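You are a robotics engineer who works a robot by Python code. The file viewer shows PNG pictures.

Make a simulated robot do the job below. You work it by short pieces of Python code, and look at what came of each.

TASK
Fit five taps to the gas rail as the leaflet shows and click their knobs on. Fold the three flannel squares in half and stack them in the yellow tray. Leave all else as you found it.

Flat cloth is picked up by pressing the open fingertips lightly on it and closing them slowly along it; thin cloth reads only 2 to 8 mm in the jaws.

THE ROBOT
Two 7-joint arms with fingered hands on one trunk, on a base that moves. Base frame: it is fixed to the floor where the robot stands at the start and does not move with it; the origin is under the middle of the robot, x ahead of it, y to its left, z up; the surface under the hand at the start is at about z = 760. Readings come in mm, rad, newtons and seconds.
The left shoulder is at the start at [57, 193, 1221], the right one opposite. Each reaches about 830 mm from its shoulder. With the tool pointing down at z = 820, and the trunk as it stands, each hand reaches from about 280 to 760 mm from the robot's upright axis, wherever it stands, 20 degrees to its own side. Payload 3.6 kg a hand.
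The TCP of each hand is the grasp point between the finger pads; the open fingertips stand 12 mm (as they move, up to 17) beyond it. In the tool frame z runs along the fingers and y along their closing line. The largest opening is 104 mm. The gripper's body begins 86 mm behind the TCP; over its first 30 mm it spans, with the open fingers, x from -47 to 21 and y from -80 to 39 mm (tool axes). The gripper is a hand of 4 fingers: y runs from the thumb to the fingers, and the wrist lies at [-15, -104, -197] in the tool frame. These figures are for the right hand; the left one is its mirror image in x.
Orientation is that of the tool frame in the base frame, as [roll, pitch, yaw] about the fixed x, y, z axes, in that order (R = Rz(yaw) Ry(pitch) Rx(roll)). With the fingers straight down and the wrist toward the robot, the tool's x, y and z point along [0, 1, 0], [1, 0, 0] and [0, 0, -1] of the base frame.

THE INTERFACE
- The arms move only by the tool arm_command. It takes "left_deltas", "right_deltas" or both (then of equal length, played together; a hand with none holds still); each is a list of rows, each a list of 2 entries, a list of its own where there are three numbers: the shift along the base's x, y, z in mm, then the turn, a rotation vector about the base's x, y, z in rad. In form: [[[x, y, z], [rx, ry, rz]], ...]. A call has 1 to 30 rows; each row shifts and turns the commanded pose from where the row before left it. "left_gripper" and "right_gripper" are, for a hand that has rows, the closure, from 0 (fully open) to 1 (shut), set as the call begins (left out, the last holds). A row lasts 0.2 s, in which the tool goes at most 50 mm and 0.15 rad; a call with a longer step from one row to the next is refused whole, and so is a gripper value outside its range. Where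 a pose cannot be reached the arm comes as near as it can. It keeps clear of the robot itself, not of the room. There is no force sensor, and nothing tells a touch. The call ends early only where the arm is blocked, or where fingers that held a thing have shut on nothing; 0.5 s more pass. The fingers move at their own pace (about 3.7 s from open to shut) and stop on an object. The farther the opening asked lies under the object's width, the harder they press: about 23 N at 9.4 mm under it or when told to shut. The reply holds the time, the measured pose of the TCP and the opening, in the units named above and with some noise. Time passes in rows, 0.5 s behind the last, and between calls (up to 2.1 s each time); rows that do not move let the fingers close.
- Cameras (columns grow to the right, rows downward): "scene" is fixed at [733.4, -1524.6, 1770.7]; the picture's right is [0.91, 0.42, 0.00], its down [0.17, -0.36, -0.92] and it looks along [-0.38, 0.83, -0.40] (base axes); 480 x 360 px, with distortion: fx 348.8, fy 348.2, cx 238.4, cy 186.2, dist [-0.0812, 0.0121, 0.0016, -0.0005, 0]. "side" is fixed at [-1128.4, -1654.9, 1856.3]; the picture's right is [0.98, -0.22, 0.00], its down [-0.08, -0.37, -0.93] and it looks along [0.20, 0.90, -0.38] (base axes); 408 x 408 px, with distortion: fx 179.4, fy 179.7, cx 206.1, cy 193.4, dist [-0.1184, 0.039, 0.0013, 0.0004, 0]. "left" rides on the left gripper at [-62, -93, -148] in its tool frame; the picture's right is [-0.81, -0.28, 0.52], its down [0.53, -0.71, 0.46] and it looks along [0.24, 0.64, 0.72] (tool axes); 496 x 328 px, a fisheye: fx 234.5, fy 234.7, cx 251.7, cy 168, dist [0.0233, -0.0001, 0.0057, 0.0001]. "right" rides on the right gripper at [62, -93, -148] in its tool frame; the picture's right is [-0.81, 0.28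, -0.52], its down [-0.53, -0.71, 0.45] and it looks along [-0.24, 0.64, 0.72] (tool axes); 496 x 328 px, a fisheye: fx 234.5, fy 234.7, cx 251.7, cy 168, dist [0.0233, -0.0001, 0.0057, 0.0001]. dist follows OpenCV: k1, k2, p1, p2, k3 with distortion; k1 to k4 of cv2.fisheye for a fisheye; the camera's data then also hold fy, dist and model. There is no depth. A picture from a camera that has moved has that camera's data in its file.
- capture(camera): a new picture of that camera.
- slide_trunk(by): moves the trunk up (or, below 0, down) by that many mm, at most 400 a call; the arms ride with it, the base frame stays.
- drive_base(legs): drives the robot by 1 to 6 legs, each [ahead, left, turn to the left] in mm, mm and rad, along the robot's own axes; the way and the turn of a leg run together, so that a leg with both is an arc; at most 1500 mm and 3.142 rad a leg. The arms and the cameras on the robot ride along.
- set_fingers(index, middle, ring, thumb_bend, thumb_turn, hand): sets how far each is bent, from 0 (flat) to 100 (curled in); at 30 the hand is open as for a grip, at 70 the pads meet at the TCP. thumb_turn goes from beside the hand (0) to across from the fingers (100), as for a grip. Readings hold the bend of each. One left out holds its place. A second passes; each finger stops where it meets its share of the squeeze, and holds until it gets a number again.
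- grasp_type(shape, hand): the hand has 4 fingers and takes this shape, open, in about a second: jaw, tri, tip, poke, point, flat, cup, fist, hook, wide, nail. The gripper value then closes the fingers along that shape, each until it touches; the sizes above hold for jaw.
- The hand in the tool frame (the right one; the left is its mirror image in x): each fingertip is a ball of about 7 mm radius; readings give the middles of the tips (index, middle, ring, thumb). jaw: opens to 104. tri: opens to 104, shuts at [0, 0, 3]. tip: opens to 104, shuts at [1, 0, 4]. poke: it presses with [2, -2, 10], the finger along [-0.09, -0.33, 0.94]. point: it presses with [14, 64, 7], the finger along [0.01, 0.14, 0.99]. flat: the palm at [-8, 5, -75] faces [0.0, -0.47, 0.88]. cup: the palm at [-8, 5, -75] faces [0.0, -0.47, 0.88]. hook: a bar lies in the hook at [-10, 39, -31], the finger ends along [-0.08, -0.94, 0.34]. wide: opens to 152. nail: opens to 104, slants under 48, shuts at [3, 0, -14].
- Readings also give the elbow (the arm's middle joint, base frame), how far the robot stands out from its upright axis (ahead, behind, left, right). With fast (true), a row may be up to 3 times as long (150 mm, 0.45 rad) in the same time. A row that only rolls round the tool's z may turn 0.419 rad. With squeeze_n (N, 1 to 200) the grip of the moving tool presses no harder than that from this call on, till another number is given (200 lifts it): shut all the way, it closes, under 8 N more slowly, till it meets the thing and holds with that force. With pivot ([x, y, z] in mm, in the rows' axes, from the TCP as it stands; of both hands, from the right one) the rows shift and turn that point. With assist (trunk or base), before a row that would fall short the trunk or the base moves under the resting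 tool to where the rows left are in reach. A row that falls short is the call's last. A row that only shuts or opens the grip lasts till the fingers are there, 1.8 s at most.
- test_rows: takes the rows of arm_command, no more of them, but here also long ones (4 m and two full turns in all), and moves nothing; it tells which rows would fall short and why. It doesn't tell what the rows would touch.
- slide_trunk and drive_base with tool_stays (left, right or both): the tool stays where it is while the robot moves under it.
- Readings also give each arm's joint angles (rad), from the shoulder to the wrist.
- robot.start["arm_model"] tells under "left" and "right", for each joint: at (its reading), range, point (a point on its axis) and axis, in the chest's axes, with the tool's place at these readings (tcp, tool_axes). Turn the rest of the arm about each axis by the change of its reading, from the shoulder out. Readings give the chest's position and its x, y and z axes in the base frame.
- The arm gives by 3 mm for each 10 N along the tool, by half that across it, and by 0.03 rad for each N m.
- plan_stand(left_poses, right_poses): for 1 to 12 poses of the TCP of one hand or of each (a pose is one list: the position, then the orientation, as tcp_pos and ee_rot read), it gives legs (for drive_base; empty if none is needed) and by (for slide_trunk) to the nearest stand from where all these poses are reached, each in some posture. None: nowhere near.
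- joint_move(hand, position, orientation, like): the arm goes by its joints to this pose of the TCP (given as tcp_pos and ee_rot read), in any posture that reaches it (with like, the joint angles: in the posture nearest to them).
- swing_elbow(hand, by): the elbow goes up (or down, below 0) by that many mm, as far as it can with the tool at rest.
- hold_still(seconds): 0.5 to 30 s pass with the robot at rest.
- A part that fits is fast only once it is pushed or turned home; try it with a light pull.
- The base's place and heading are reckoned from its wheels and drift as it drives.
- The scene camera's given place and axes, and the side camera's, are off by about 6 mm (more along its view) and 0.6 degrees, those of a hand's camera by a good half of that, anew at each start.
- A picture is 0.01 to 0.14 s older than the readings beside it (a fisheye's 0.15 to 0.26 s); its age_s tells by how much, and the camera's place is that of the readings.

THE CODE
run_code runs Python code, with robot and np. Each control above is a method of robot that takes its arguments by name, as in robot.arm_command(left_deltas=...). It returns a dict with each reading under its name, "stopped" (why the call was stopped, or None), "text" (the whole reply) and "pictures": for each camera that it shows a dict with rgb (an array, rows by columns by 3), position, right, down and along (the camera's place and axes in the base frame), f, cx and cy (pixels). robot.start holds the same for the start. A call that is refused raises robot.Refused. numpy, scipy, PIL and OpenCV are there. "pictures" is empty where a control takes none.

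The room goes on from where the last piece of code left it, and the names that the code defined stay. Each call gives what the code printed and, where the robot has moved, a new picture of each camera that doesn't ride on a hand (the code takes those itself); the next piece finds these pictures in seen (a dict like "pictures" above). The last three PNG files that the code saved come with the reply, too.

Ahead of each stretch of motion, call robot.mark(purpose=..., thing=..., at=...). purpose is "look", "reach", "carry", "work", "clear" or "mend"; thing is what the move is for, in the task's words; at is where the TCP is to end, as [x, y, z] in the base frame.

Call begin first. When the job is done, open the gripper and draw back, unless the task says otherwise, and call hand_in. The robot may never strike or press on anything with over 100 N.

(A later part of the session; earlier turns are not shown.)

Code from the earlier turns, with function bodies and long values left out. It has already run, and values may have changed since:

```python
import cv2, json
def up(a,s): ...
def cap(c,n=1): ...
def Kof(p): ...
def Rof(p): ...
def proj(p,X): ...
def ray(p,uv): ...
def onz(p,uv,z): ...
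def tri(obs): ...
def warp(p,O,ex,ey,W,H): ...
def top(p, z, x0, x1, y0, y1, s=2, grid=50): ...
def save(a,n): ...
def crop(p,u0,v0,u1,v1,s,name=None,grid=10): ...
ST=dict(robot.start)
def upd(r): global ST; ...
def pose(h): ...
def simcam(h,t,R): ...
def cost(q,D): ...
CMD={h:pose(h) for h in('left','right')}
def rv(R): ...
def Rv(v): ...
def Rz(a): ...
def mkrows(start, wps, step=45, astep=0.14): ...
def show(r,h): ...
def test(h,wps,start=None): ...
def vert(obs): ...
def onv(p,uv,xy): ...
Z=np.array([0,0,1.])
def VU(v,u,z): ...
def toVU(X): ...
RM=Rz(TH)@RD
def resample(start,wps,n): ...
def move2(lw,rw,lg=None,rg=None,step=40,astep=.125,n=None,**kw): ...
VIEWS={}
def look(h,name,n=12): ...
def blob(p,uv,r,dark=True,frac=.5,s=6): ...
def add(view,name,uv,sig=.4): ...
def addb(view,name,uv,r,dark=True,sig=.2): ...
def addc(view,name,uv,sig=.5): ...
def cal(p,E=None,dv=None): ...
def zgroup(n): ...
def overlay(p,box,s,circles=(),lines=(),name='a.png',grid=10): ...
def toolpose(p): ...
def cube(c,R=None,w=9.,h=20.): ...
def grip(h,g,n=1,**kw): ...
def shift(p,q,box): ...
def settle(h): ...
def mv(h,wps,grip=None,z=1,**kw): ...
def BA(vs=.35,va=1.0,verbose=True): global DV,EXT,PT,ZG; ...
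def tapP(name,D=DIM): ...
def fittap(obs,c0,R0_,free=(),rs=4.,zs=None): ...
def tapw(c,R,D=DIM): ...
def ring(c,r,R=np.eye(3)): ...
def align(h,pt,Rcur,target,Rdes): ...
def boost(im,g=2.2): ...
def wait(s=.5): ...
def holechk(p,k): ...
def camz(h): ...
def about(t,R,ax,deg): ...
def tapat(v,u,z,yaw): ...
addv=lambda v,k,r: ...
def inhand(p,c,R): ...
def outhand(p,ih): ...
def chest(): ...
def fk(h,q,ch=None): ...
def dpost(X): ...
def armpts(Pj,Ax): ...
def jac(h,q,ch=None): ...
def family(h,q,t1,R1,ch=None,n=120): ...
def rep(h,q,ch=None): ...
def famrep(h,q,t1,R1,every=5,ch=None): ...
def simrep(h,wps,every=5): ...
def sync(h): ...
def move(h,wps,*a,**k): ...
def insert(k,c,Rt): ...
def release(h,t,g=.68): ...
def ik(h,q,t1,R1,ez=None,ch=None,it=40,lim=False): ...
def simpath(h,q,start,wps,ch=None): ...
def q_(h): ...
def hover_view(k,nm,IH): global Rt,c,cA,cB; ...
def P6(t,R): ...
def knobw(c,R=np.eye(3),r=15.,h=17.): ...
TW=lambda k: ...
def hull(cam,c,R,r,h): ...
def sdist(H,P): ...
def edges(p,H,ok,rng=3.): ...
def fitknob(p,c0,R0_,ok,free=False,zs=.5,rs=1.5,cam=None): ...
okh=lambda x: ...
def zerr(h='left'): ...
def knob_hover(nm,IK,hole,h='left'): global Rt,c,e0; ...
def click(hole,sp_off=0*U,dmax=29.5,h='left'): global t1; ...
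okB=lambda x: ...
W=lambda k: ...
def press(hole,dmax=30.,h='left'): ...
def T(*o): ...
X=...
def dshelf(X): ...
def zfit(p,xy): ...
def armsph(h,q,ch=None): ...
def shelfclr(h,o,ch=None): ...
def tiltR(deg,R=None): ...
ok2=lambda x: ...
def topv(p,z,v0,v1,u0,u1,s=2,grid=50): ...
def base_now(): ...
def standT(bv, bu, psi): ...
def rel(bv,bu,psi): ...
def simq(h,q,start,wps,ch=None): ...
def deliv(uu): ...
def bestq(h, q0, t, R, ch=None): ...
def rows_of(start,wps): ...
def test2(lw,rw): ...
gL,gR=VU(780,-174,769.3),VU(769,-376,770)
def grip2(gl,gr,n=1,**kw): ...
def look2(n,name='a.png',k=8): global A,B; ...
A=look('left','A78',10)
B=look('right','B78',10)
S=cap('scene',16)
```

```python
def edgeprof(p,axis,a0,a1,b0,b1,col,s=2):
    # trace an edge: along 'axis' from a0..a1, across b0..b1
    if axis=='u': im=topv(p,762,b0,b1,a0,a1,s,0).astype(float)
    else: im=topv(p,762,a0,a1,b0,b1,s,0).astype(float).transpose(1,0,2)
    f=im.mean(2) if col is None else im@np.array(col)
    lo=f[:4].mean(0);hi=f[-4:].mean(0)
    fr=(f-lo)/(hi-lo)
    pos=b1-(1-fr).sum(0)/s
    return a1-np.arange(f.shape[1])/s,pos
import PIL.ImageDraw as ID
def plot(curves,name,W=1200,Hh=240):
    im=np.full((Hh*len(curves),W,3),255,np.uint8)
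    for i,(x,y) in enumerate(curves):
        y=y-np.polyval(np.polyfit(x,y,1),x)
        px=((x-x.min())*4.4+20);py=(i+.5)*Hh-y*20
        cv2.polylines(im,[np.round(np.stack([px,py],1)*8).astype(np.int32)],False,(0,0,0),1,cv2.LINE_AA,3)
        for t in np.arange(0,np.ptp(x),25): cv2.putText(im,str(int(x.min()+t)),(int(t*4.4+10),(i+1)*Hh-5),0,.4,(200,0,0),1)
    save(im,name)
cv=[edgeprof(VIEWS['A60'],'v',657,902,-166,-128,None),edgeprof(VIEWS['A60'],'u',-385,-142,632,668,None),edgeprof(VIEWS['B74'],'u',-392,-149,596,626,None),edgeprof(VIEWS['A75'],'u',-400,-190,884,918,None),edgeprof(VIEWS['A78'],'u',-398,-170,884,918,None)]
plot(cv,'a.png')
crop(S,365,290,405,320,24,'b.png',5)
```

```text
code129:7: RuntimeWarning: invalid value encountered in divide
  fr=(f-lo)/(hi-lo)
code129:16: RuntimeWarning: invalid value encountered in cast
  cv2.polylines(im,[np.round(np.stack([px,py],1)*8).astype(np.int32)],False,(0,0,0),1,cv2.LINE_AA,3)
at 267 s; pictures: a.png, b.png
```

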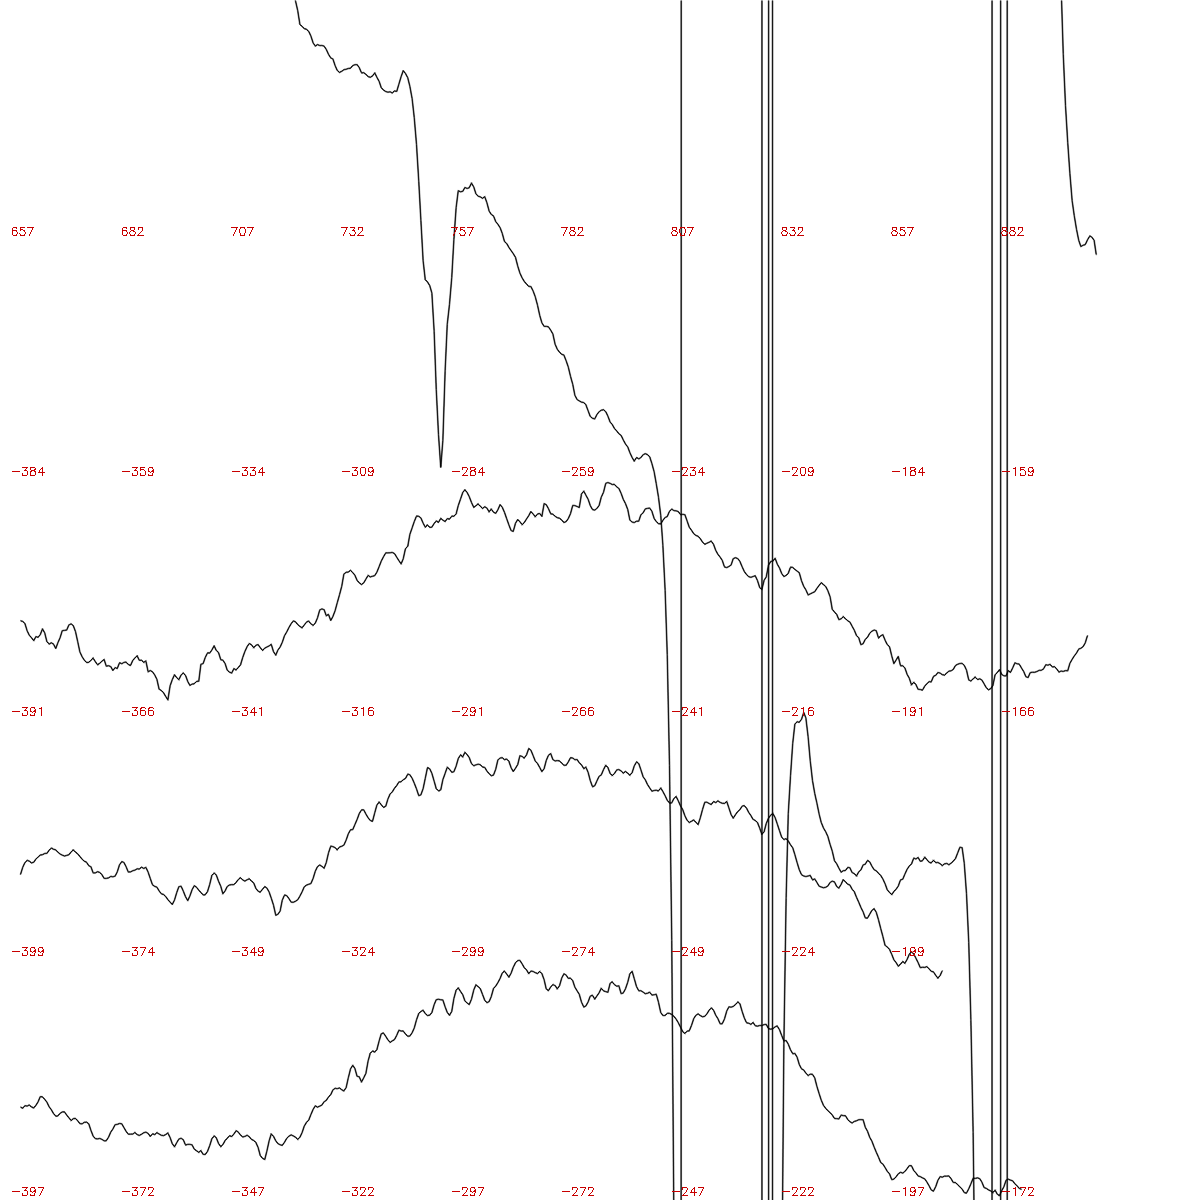

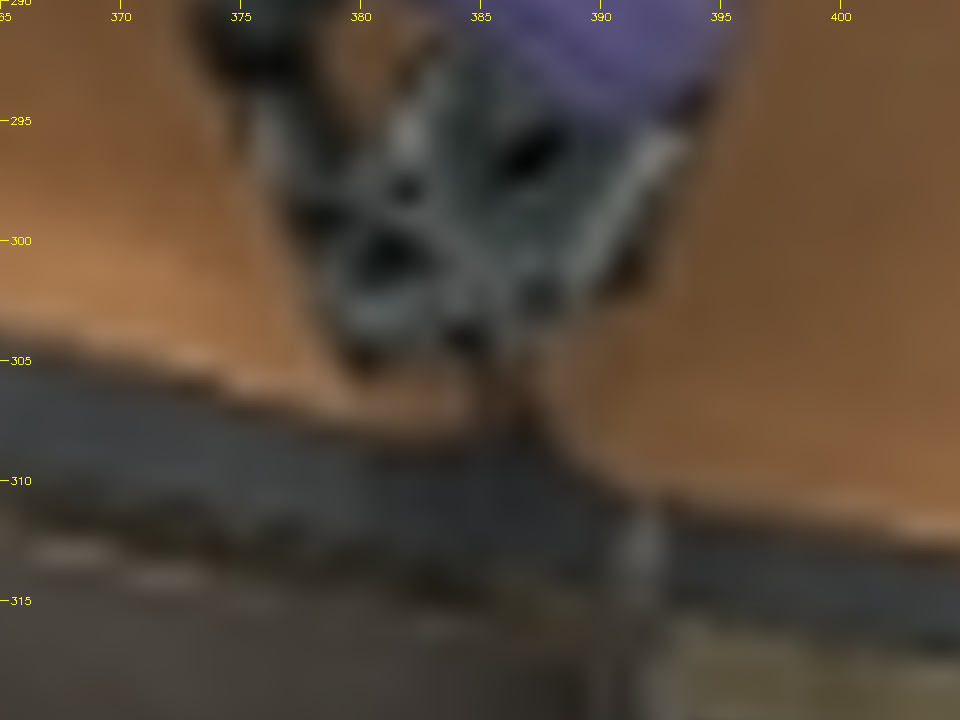

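```python
def edgepos(p,us,b0,b1,chan=(1,0,-1),s=4):
    out=[]
    for u in us:
        im=topv(p,762,b0,b1,u-3,u+3,s,0).astype(float);f=(im@np.array(chan,float)).mean(1)/(im.sum(2).mean(1)+1)
        g=np.abs(np.gradient(cv2.GaussianBlur(f[:,None],(1,9),2)[:,0]));i=g.argmax();w=np.maximum(g-.5*g[i],0);w[:max(0,i-12)]=0;w[i+12:]=0
        out.append(b1-(w*np.arange(len(g))).sum()/w.sum()/s)
    return np.array(out)
us=np.arange(-165,-400,-20)
print(us)
for n in('B74','B75','B76','B78','A74','A75','A76','A78'): print(n,edgepos(VIEWS[n],us,870,925).round(1))
for n in('B74','A74','S3'): print(n,edgepos(VIEWS[n],us,628,690).round(1))
print('S',edgepos(S,us,628,690).round(1))
```

```text
[-165 -185 -205 -225 -245 -265 -285 -305 -325 -345 -365 -385]
B74 [909.7 909.  909.7 911.7 911.7 911.6 910.5 907.7 904.3 900.9 898.4 897.1]
B75 [906.9 906.3 906.3 909.  909.  909.1 908.2 905.7 901.9 898.7 896.3 895.1]
B76 [907.3 906.7 906.7 909.2 909.3 909.7 908.5 906.1 902.4 898.9 896.7 895.7]
B78 [907.1 906.4 906.4 909.8 909.1 909.3 908.3 905.6 902.2 899.  896.8 895.9]
A74 [909.8 909.7 909.4 912.4 913.1 912.5 911.8 909.6 905.9 902.1 900.  898.9]
A75 [881.8 906.5 906.4 908.7 908.9 909.1 908.3 905.5 901.9 898.7 896.1 895.4]
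A76 [871.6 906.7 906.7 909.2 909.4 909.7 908.8 906.  902.7 899.1 896.8 895.9]
A78 [906.9 906.1 906.2 909.1 908.7 909.  907.9 905.4 901.8 898.6 896.6 895.8]
B74 [653.5 655.3 655.8 654.4 652.1 650.4 649.9 650.2 648.7 646.1 642.4 639.2]
A74 [654.1 655.9 656.3 655.3 652.2 650.8 650.6 650.5 648.9 646.  642.1 639.2]
S3 [652.6 655.3 656.  655.2 653.  651.6 651.3 651.  650.3 647.9 644.8 640.8]
S [659.3 659.7 661.4 661.4 660.9 660.9 659.1 659.7 659.9 659.7 658.4 655.7]
at 267 s; pictures: none, as the robot has not moved
```

```python
for h,p in(('left',A),('right',B)): CMD[h]=toolpose(p)
robot.mark(purpose='mend',thing='orange flannel square',at=list(CMD['right'][0]+12*Z))
hL,hR=VU(782.5,-174,785),VU(776,-376,785)
RO=Rz(-2.5)@RM;RO2=tiltR(.5,RO)
r=move2([(CMD['left'][0]+8*Z,None),(hL,RO2)],[(CMD['right'][0]+10*Z,None),(hR,RO2)],n=2)
for h in('left','right'): r=upd(robot.grasp_type(shape='jaw',hand=h));print(r['stopped'],ST['time'])
wait();print(ST['left_fingertips'],ST['right_fingertips'],ST['left_grip_width'],ST['right_grip_width'])
look2(79)
eL0=toVU(toolpose(A)[0]-CMD['left'][0]);eR0=toVU(toolpose(B)[0]-CMD['right'][0]);print(eL0,eR0)
S=cap('scene',12);S['h']='scene';crop(S,335,245,430,325,10,'b.png')
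save(np.hstack([boost(topv(p,762,620,940,-440,-110,2),1.3) for p in (A,B)]),'c.png')
```

```text
left t=267.7 stopped: None tcp [797.8 -73.7 784.9] err [-0.34  0.85 -0.1 ] rot err [ 0.11 -0.21 -0.39] grip 0.0
right t=267.7 stopped: None tcp [ 817.3 -276.5  784.9] err [ 0.29 -0.72 -0.1 ] rot err [-0.26  0.1   0.01] grip 0.0
None 268.6
None 269.6
[[-6.2, 55.5, 4.5], [11.4, 59.6, 4.2], [28.3, 59.3, -0.8], [-1.0, -59.4, 0.9]] [[5.6, 57.4, 2.9], [-10.7, 59.2, 3.9], [-26.5, 59.8, -0.1], [0.4, -59.7, 2.1]] 97.3 97.9
[-0.06  0.39 -0.5 ] [ 0.16 -0.22 -0.01]
at 274 s; pictures: scene, side, a.png, b.png, c.png
```

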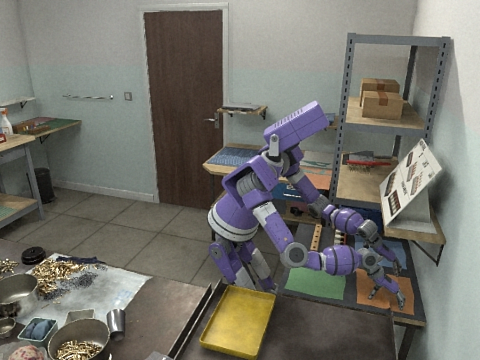

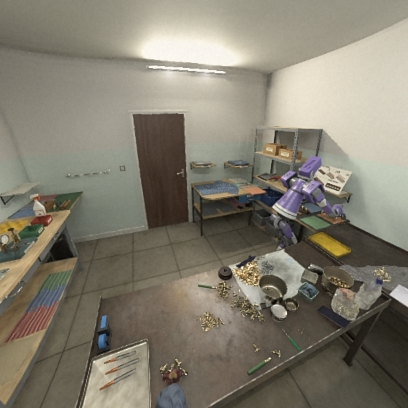

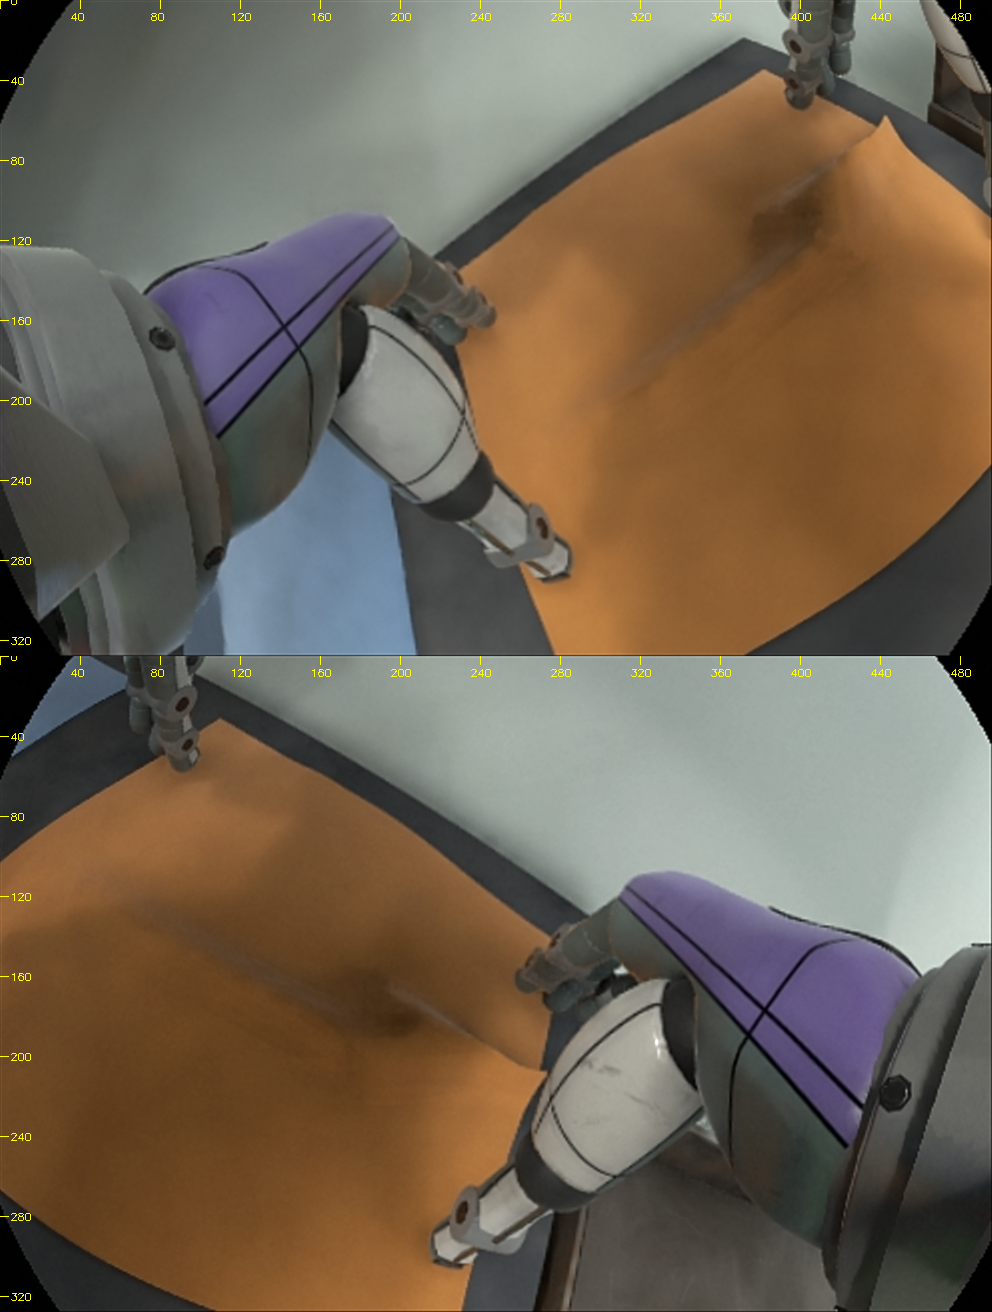

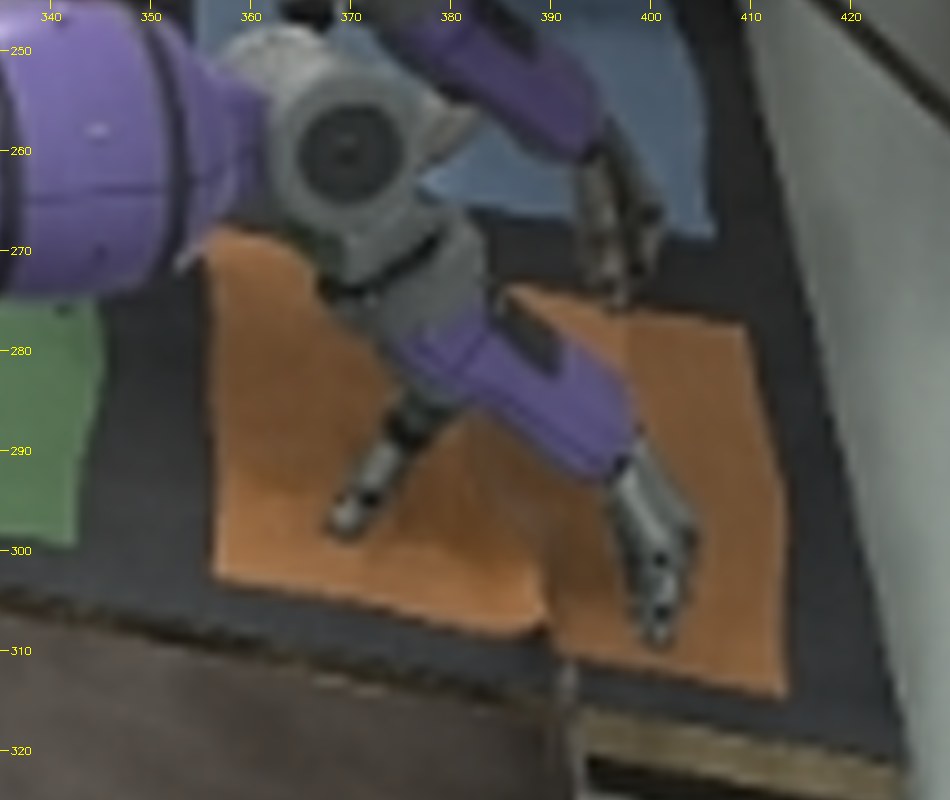

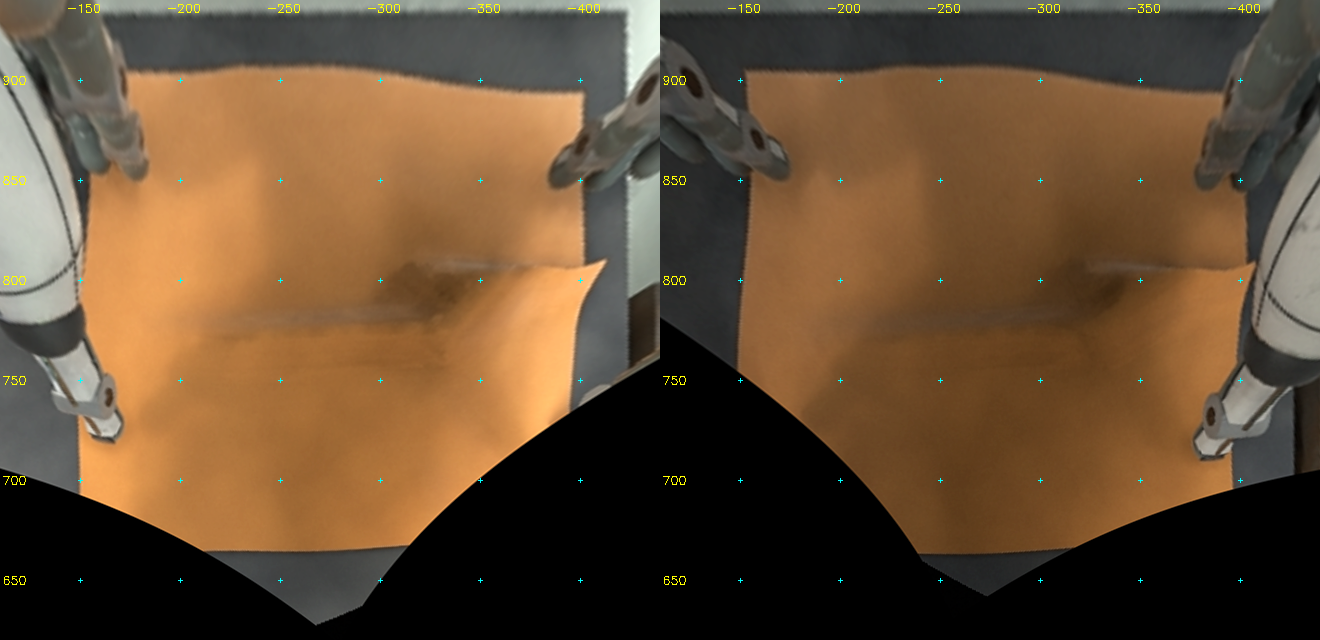

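```python
save(np.hstack([boost(crop(A,400,30,496,126,7,None,10),1.2),boost(crop(B,220,160,316,256,7,None,10),1.6)]),'a.png')
X=tri([(cal(A),(442.8,57.3)),(cal(B),(273.5,207)),(cal(S),(388.5,303))]);print(toVU(X))
X=tri([(cal(A),(442.8,57.3)),(cal(B),(273.5,207))]);print(toVU(X))
print('S',edgepos(S,us,628,700).round(1));save(topv(S,762,620,940,-440,-110,2),'c.png')
```

```text
Traceback (most recent call last):
  File "code132", line 2, in <module>
    X=tri([(cal(A),(442.8,57.3)),(cal(B),(273.5,207)),(cal(S),(388.5,303))]);print(toVU(X))
                                                                                   ~~~~^^^
  File "code9", line 6, in toVU
    def toVU(X): X=np.array(X); return np.stack([X@V,X@U,X@Z],-1)
                   ~~~~~~~~^^^
ValueError: setting an array element with a sequence. The requested array has an inhomogeneous shape after 2 dimensions. The detected shape was (2, 3) + inhomogeneous part.
at 274 s; pictures: a.png
```

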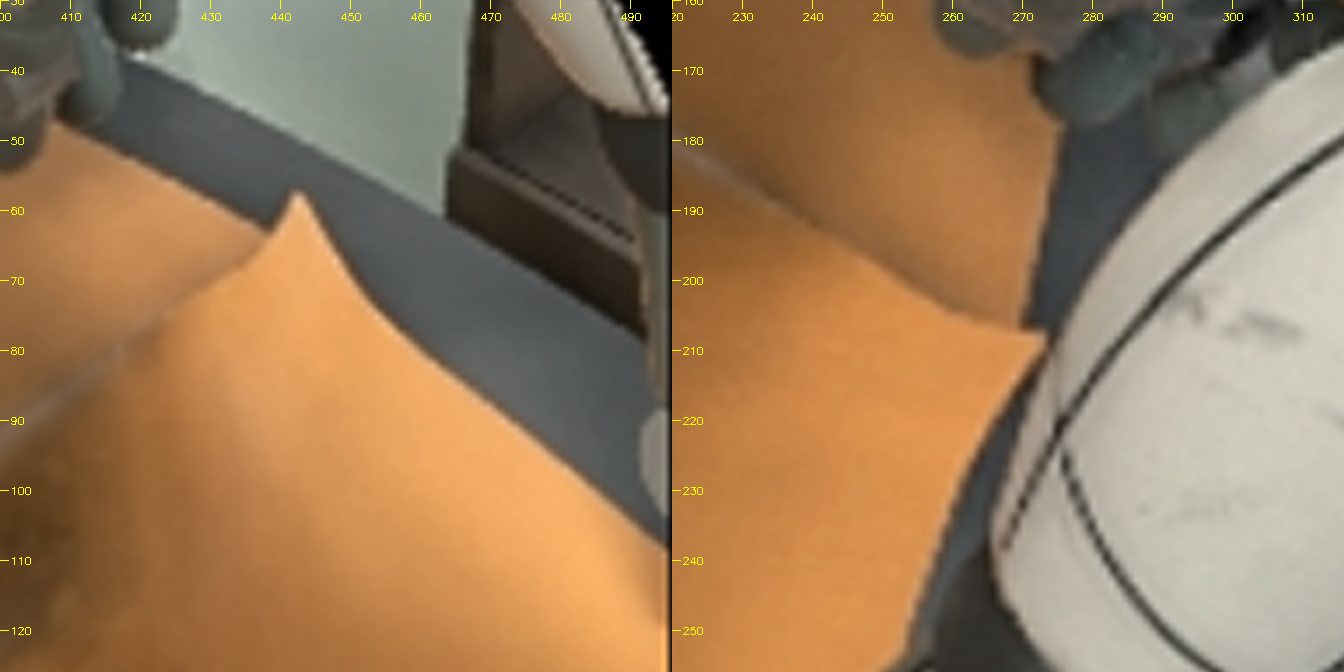

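```python
def T3(*o): 
    X=tri([(cal(p),uv) for p,uv in o]);return X[0] if isinstance(X,tuple) else X
print(toVU(T3((A,(442.8,57.3)),(B,(273.5,207)),(S,(388.5,303)))),toVU(T3((A,(442.8,57.3)),(B,(273.5,207)))))
print('S',edgepos(S,us,628,700).round(1));save(topv(S,762,620,940,-440,-110,2),'c.png')
```

```text
[ 794.79 -393.15  783.08] [ 800.91 -400.03  774.45]
S [664.5 659.7 660.6 661.7 661.8 662.  662.1 663.4 666.  667.1 667.  666.4]
at 274 s; pictures: c.png
```

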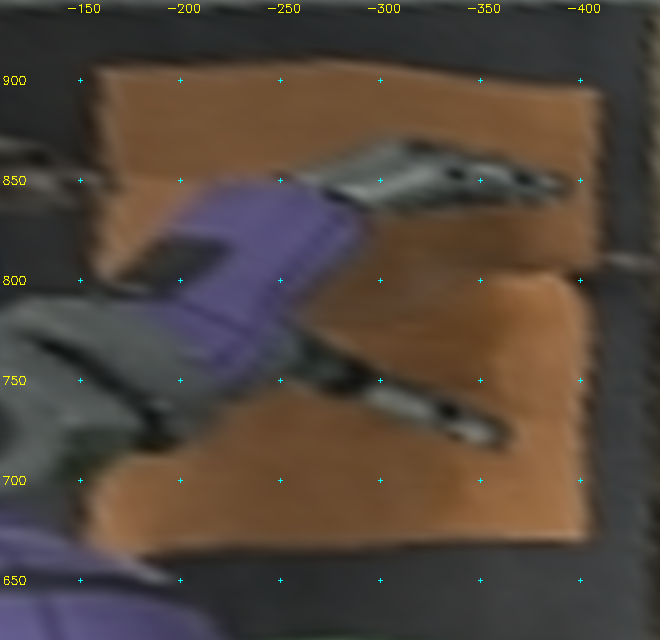

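```python
RO=Rz(-1)@RM;RO2=tiltR(.9,RO)
gL,gR=VU(782,-176,772.4),VU(781,-374,771.9)
robot.mark(purpose='reach',thing='orange flannel square',at=list(gR))
r=move2([(gL+4*Z,RO2),(gL,RO2)],[(gR+4*Z,RO2),(gR,RO2)],n=4);wait()
def st2():
    for h,e0_ in(('left',eL0),('right',eR0)):
        p=robot.capture(camera=h)['pictures'][h];p['h']=h;t,R=toolpose(p)
        print(h,'z %.2f'%t[2],'err',(toVU(t-CMD[h][0])-e0_).round(2),'tilt %.2f'%np.degrees(np.arcsin(R[2,1])),ST[h+'_grip_width'],ST[h+'_fingertips'])
def edges2():
    global S
    S=cap('scene',4);S['h']='scene'
    print('far',edgepos(B,us[:7],820,925).round(0),edgepos(A,us[7:],820,925).round(0));print('near',edgepos(S,us,628,735).round(0))
st2()
robot.mark(purpose='work',thing='orange flannel square',at=list(gR))
grip2(.25,.25);st2()
look2(80,k=2);edges2()
```

```text
left t=275.0 stopped: None tcp [797.5 -75.9 772.4] err [-0.39  0.7   0.  ] rot err [ 0.08  0.19 -0.4 ] grip 97.2
right t=275.0 stopped: None tcp [ 821.9 -273.6  771.7] err [ 0.18 -0.43 -0.2 ] rot err [ 0.1   0.02 -0.12] grip 97.9
left z 771.96 err [ 0.02 -0.2   0.06] tilt 0.67 97.3 [[-5.7, 56.4, 2.3], [11.4, 59.6, 4.2], [28.3, 59.3, -0.8], [-1.0, -59.4, 0.9]]
right z 771.39 err [-0.02  0.07 -0.5 ] tilt 0.90 97.4 [[5.6, 57.4, 2.9], [-10.5, 59.2, 2.7], [-26.5, 59.8, -0.1], [0.4, -59.7, 2.1]]
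left t=277.4 stopped: stopped in row 1 (left hand): the held thing left the tool; the commanded pose is now the measured one tcp [797.5 -75.8 772.5] err [-0.39  0.8   0.1 ] rot err [ 0.28 -0.08  0.23] grip 80.2
right t=277.4 stopped: stopped in row 1 (left hand): the held thing left the tool; the commanded pose is now the measured one tcp [ 822.6 -273.5  772.4] err [ 0.88 -0.33  0.5 ] rot err [ 0.08  0.19 -0.11] grip 75.2
[[-5.6, 46.0, 3.9], [11.8, 46.7, 3.1], [27.2, 46.0, -0.3], [-0.6, -54.1, 2.0]] [[5.7, 44.9, 3.6], [-10.0, 44.9, 3.6], [-26.8, 46.5, 0.6], [0.0, -43.9, 3.8]]
left z 772.08 err [-0.08 -0.1   0.18] tilt 1.06 80.2 [[-5.6, 46.0, 3.9], [11.8, 46.7, 3.1], [27.2, 46.0, -0.3], [-0.6, -54.1, 2.0]]
right z 771.74 err [-0.11  0.12 -0.14] tilt 0.86 75.2 [[5.7, 44.9, 3.6], [-10.0, 44.9, 3.6], [-26.8, 46.5, 0.6], [0.0, -43.9, 3.8]]
far [826. 905. 905. 906. 907. 907. 906.] [905. 901. 897. 894. 831.]
near [669. 665. 721. 664. 665. 665. 665. 666. 667. 669. 668. 666.]
at 278 s; pictures: scene, side, a.png
```

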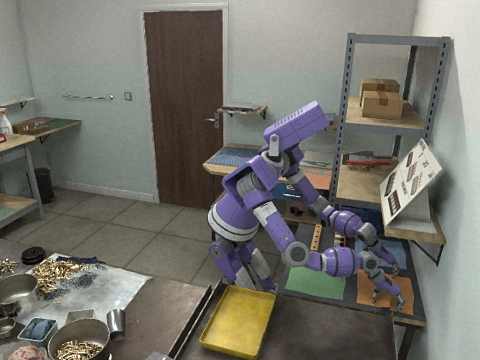

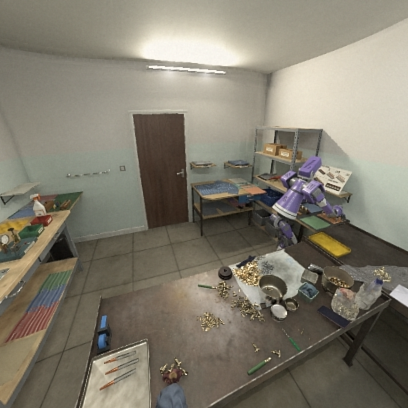

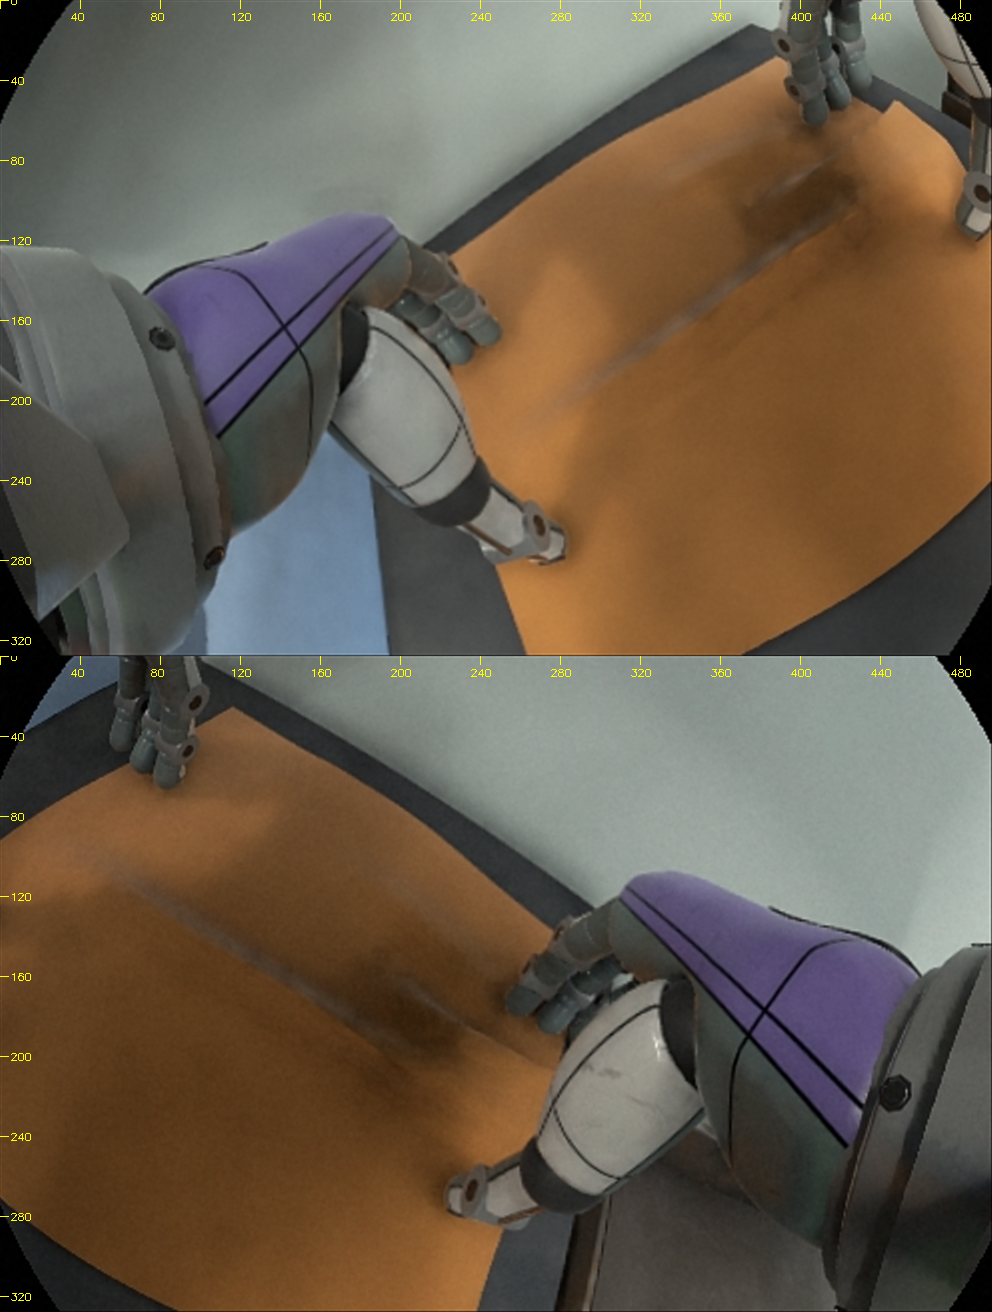

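```python
def sync2():
    global eL0,eR0
    for h in('left','right'):
        p=robot.capture(camera=h)['pictures'][h];p['h']=h;CMD[h]=toolpose(p)
    eL0=np.zeros(3);eR0=np.zeros(3)
sync2()
r=move2([(CMD['left'][0]-1.1*Z,tiltR(.4,RO))],[(CMD['right'][0]-1.1*Z,tiltR(.4,RO))],n=1);wait();st2()
A=look('left','A81',4);B=look('right','B81',4)
save(np.vstack([np.hstack([boost(crop(A,200,130,330,300,4,None,20),1.3),boost(crop(A,366,0,496,170,4,None,20),1.3)]),np.hstack([boost(crop(B,0,0,130,170,4,None,20),1.5),boost(crop(B,190,130,320,300,4,None,20),1.5)])]),'a.png')
```

```text
left t=278.3 stopped: None tcp [796.8 -76.  772.5] err [-0.69  0.44  1.38] rot err [ 0.   -0.09  0.11] grip 76.4
right t=278.3 stopped: None tcp [ 822.5 -273.6  771.9] err [ 0.72 -0.35  1.26] rot err [-0.11 -0.1  -0.11] grip 75.7
left z 771.96 err [-0.59 -0.09  0.84] tilt 0.47 77.0 [[-5.6, 46.0, 3.9], [11.8, 46.7, 3.1], [27.2, 46.0, -0.3], [0.4, -47.5, 2.7]]
right z 772.32 err [ 0.94 -0.07  1.68] tilt 0.59 76.9 [[5.9, 45.7, 3.5], [-10.9, 45.1, 3.5], [-27.6, 46.5, 0.5], [0.0, -46.8, 2.8]]
at 279 s; pictures: scene, side, a.png
```

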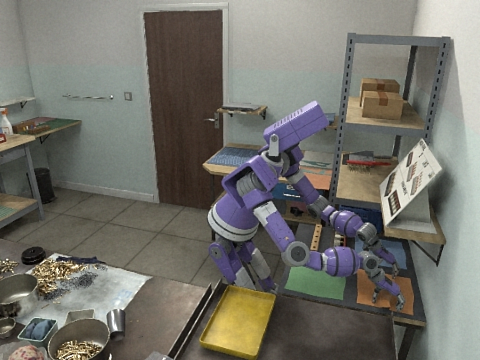

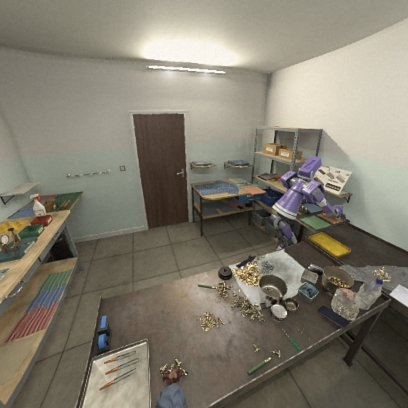

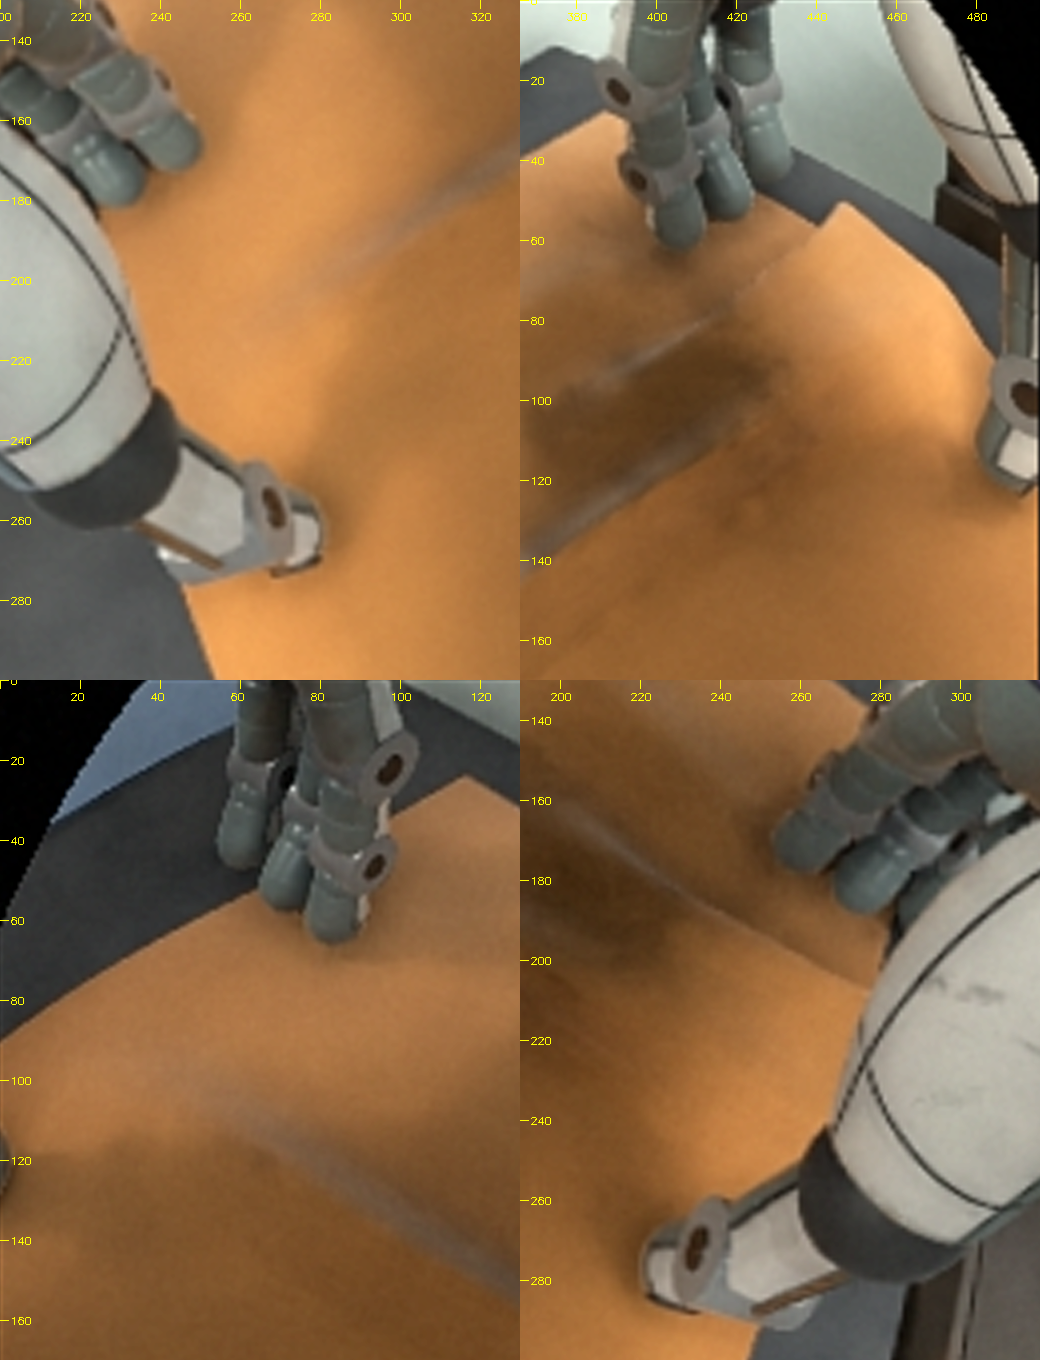

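```python
def edges2(lo=850):
    global S
    S=cap('scene',4);S['h']='scene'
    print('far',edgepos(B,us[1:7],lo,925).round(0),edgepos(A,us[7:11],lo,925).round(0));print('near',edgepos(S,us,628,735).round(0))
edges2()
grip2(.5,.5);wait();st2()
look2(82,k=2);edges2()
save(np.hstack([boost(topv(p,762,620,940,-440,-110,1.5),1.3) for p in (A,B,S)]),'c.png')
```

```text
far [908. 907. 909. 909. 910. 908.] [905. 901. 897. 894.]
near [669. 666. 664. 665. 665. 665. 665. 666. 667. 669. 667. 666.]
left t=280.1 stopped: None tcp [797.3 -75.6 771.7] err [-0.19  0.84  0.58] rot err [-0.01  0.02  0.11] grip 35.6
right t=280.1 stopped: None tcp [ 822.8 -273.4  771.3] err [ 1.02 -0.15  0.66] rot err [-0.12  0.01 -0.12] grip 29.1
[[-5.4, 19.1, 1.8], [10.6, 27.2, 3.4], [27.4, 24.2, 0.0], [-0.5, -13.2, -0.3]] [[6.3, 16.0, 2.5], [-11.4, 21.2, 3.2], [-27.0, 20.9, 1.7], [1.4, -10.9, -0.1]]
left z 771.83 err [0.24 0.17 0.71] tilt 0.41 29.5 [[-6.6, 18.5, 3.6], [10.9, 22.4, 3.0], [27.1, 15.4, 0.4], [0.0, -21.2, 2.2]]
right z 772.07 err [1.42 0.13 1.42] tilt 0.52 23.1 [[5.4, 17.6, 4.1], [-10.6, 20.8, 3.9], [-27.4, 14.0, 0.8], [0.4, -15.5, 1.7]]
far [894. 894. 896. 897. 898. 897.] [895. 891. 887. 884.]
near [674. 673. 676. 678. 679. 678. 679. 681. 684. 685. 686. 686.]
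at 281 s; pictures: scene, side, a.png, c.png
```

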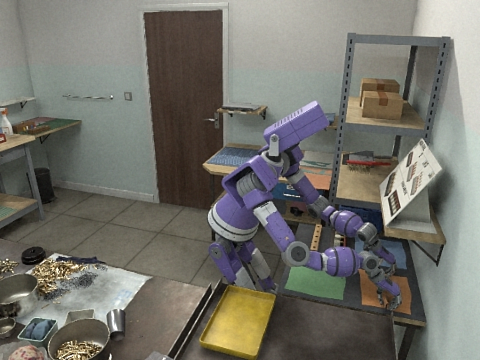

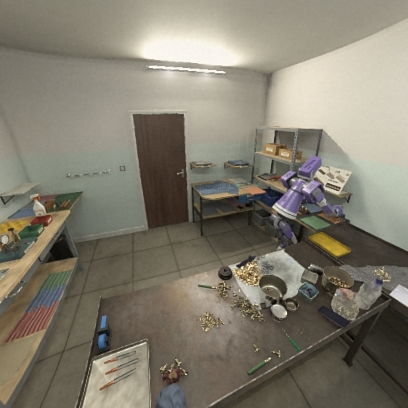

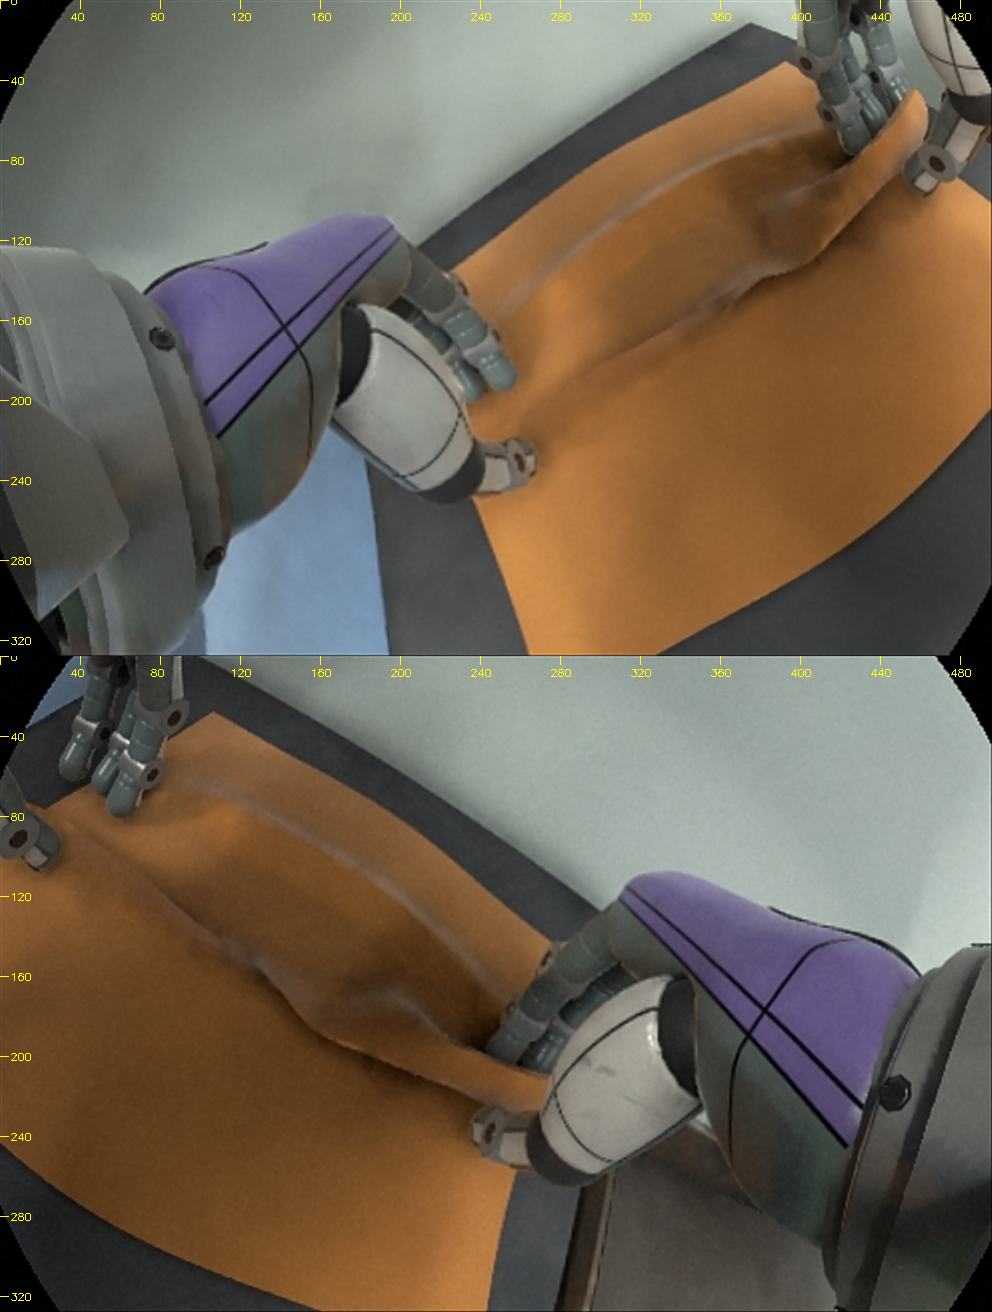

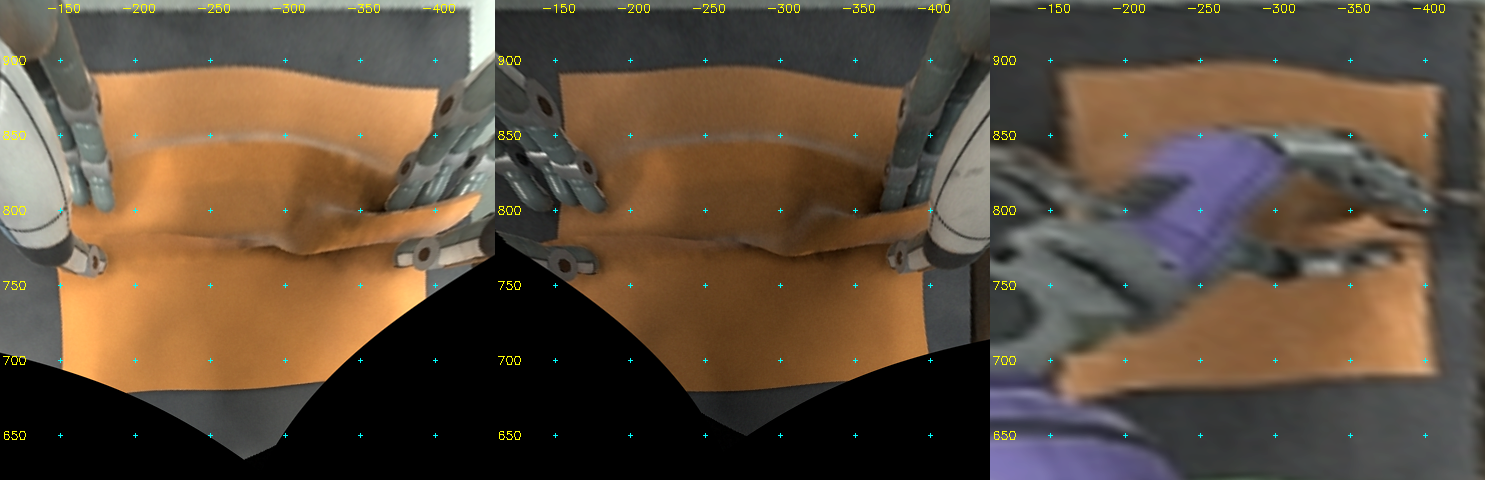

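```python
def zoom4(name='a.png',k=4):
    global A,B
    A=look('left','Az',k);B=look('right','Bz',k)
    save(np.vstack([np.hstack([boost(crop(A,200,140,330,270,5,None,20),1.3),boost(crop(A,366,10,496,140,5,None,20),1.3)]),np.hstack([boost(crop(B,0,10,130,140,5,None,20),1.5),boost(crop(B,180,140,310,270,5,None,20),1.6)])]),name)
zoom4();st2()
```

```text
left z 771.83 err [0.24 0.17 0.71] tilt 0.41 29.5 [[-6.6, 18.5, 3.6], [10.9, 22.4, 3.0], [27.1, 15.4, 0.4], [0.0, -21.2, 2.2]]
right z 772.07 err [1.42 0.13 1.42] tilt 0.52 23.1 [[5.4, 17.6, 4.1], [-10.6, 20.8, 3.9], [-27.4, 14.0, 0.8], [0.4, -15.5, 1.7]]
at 281 s; pictures: a.png
```

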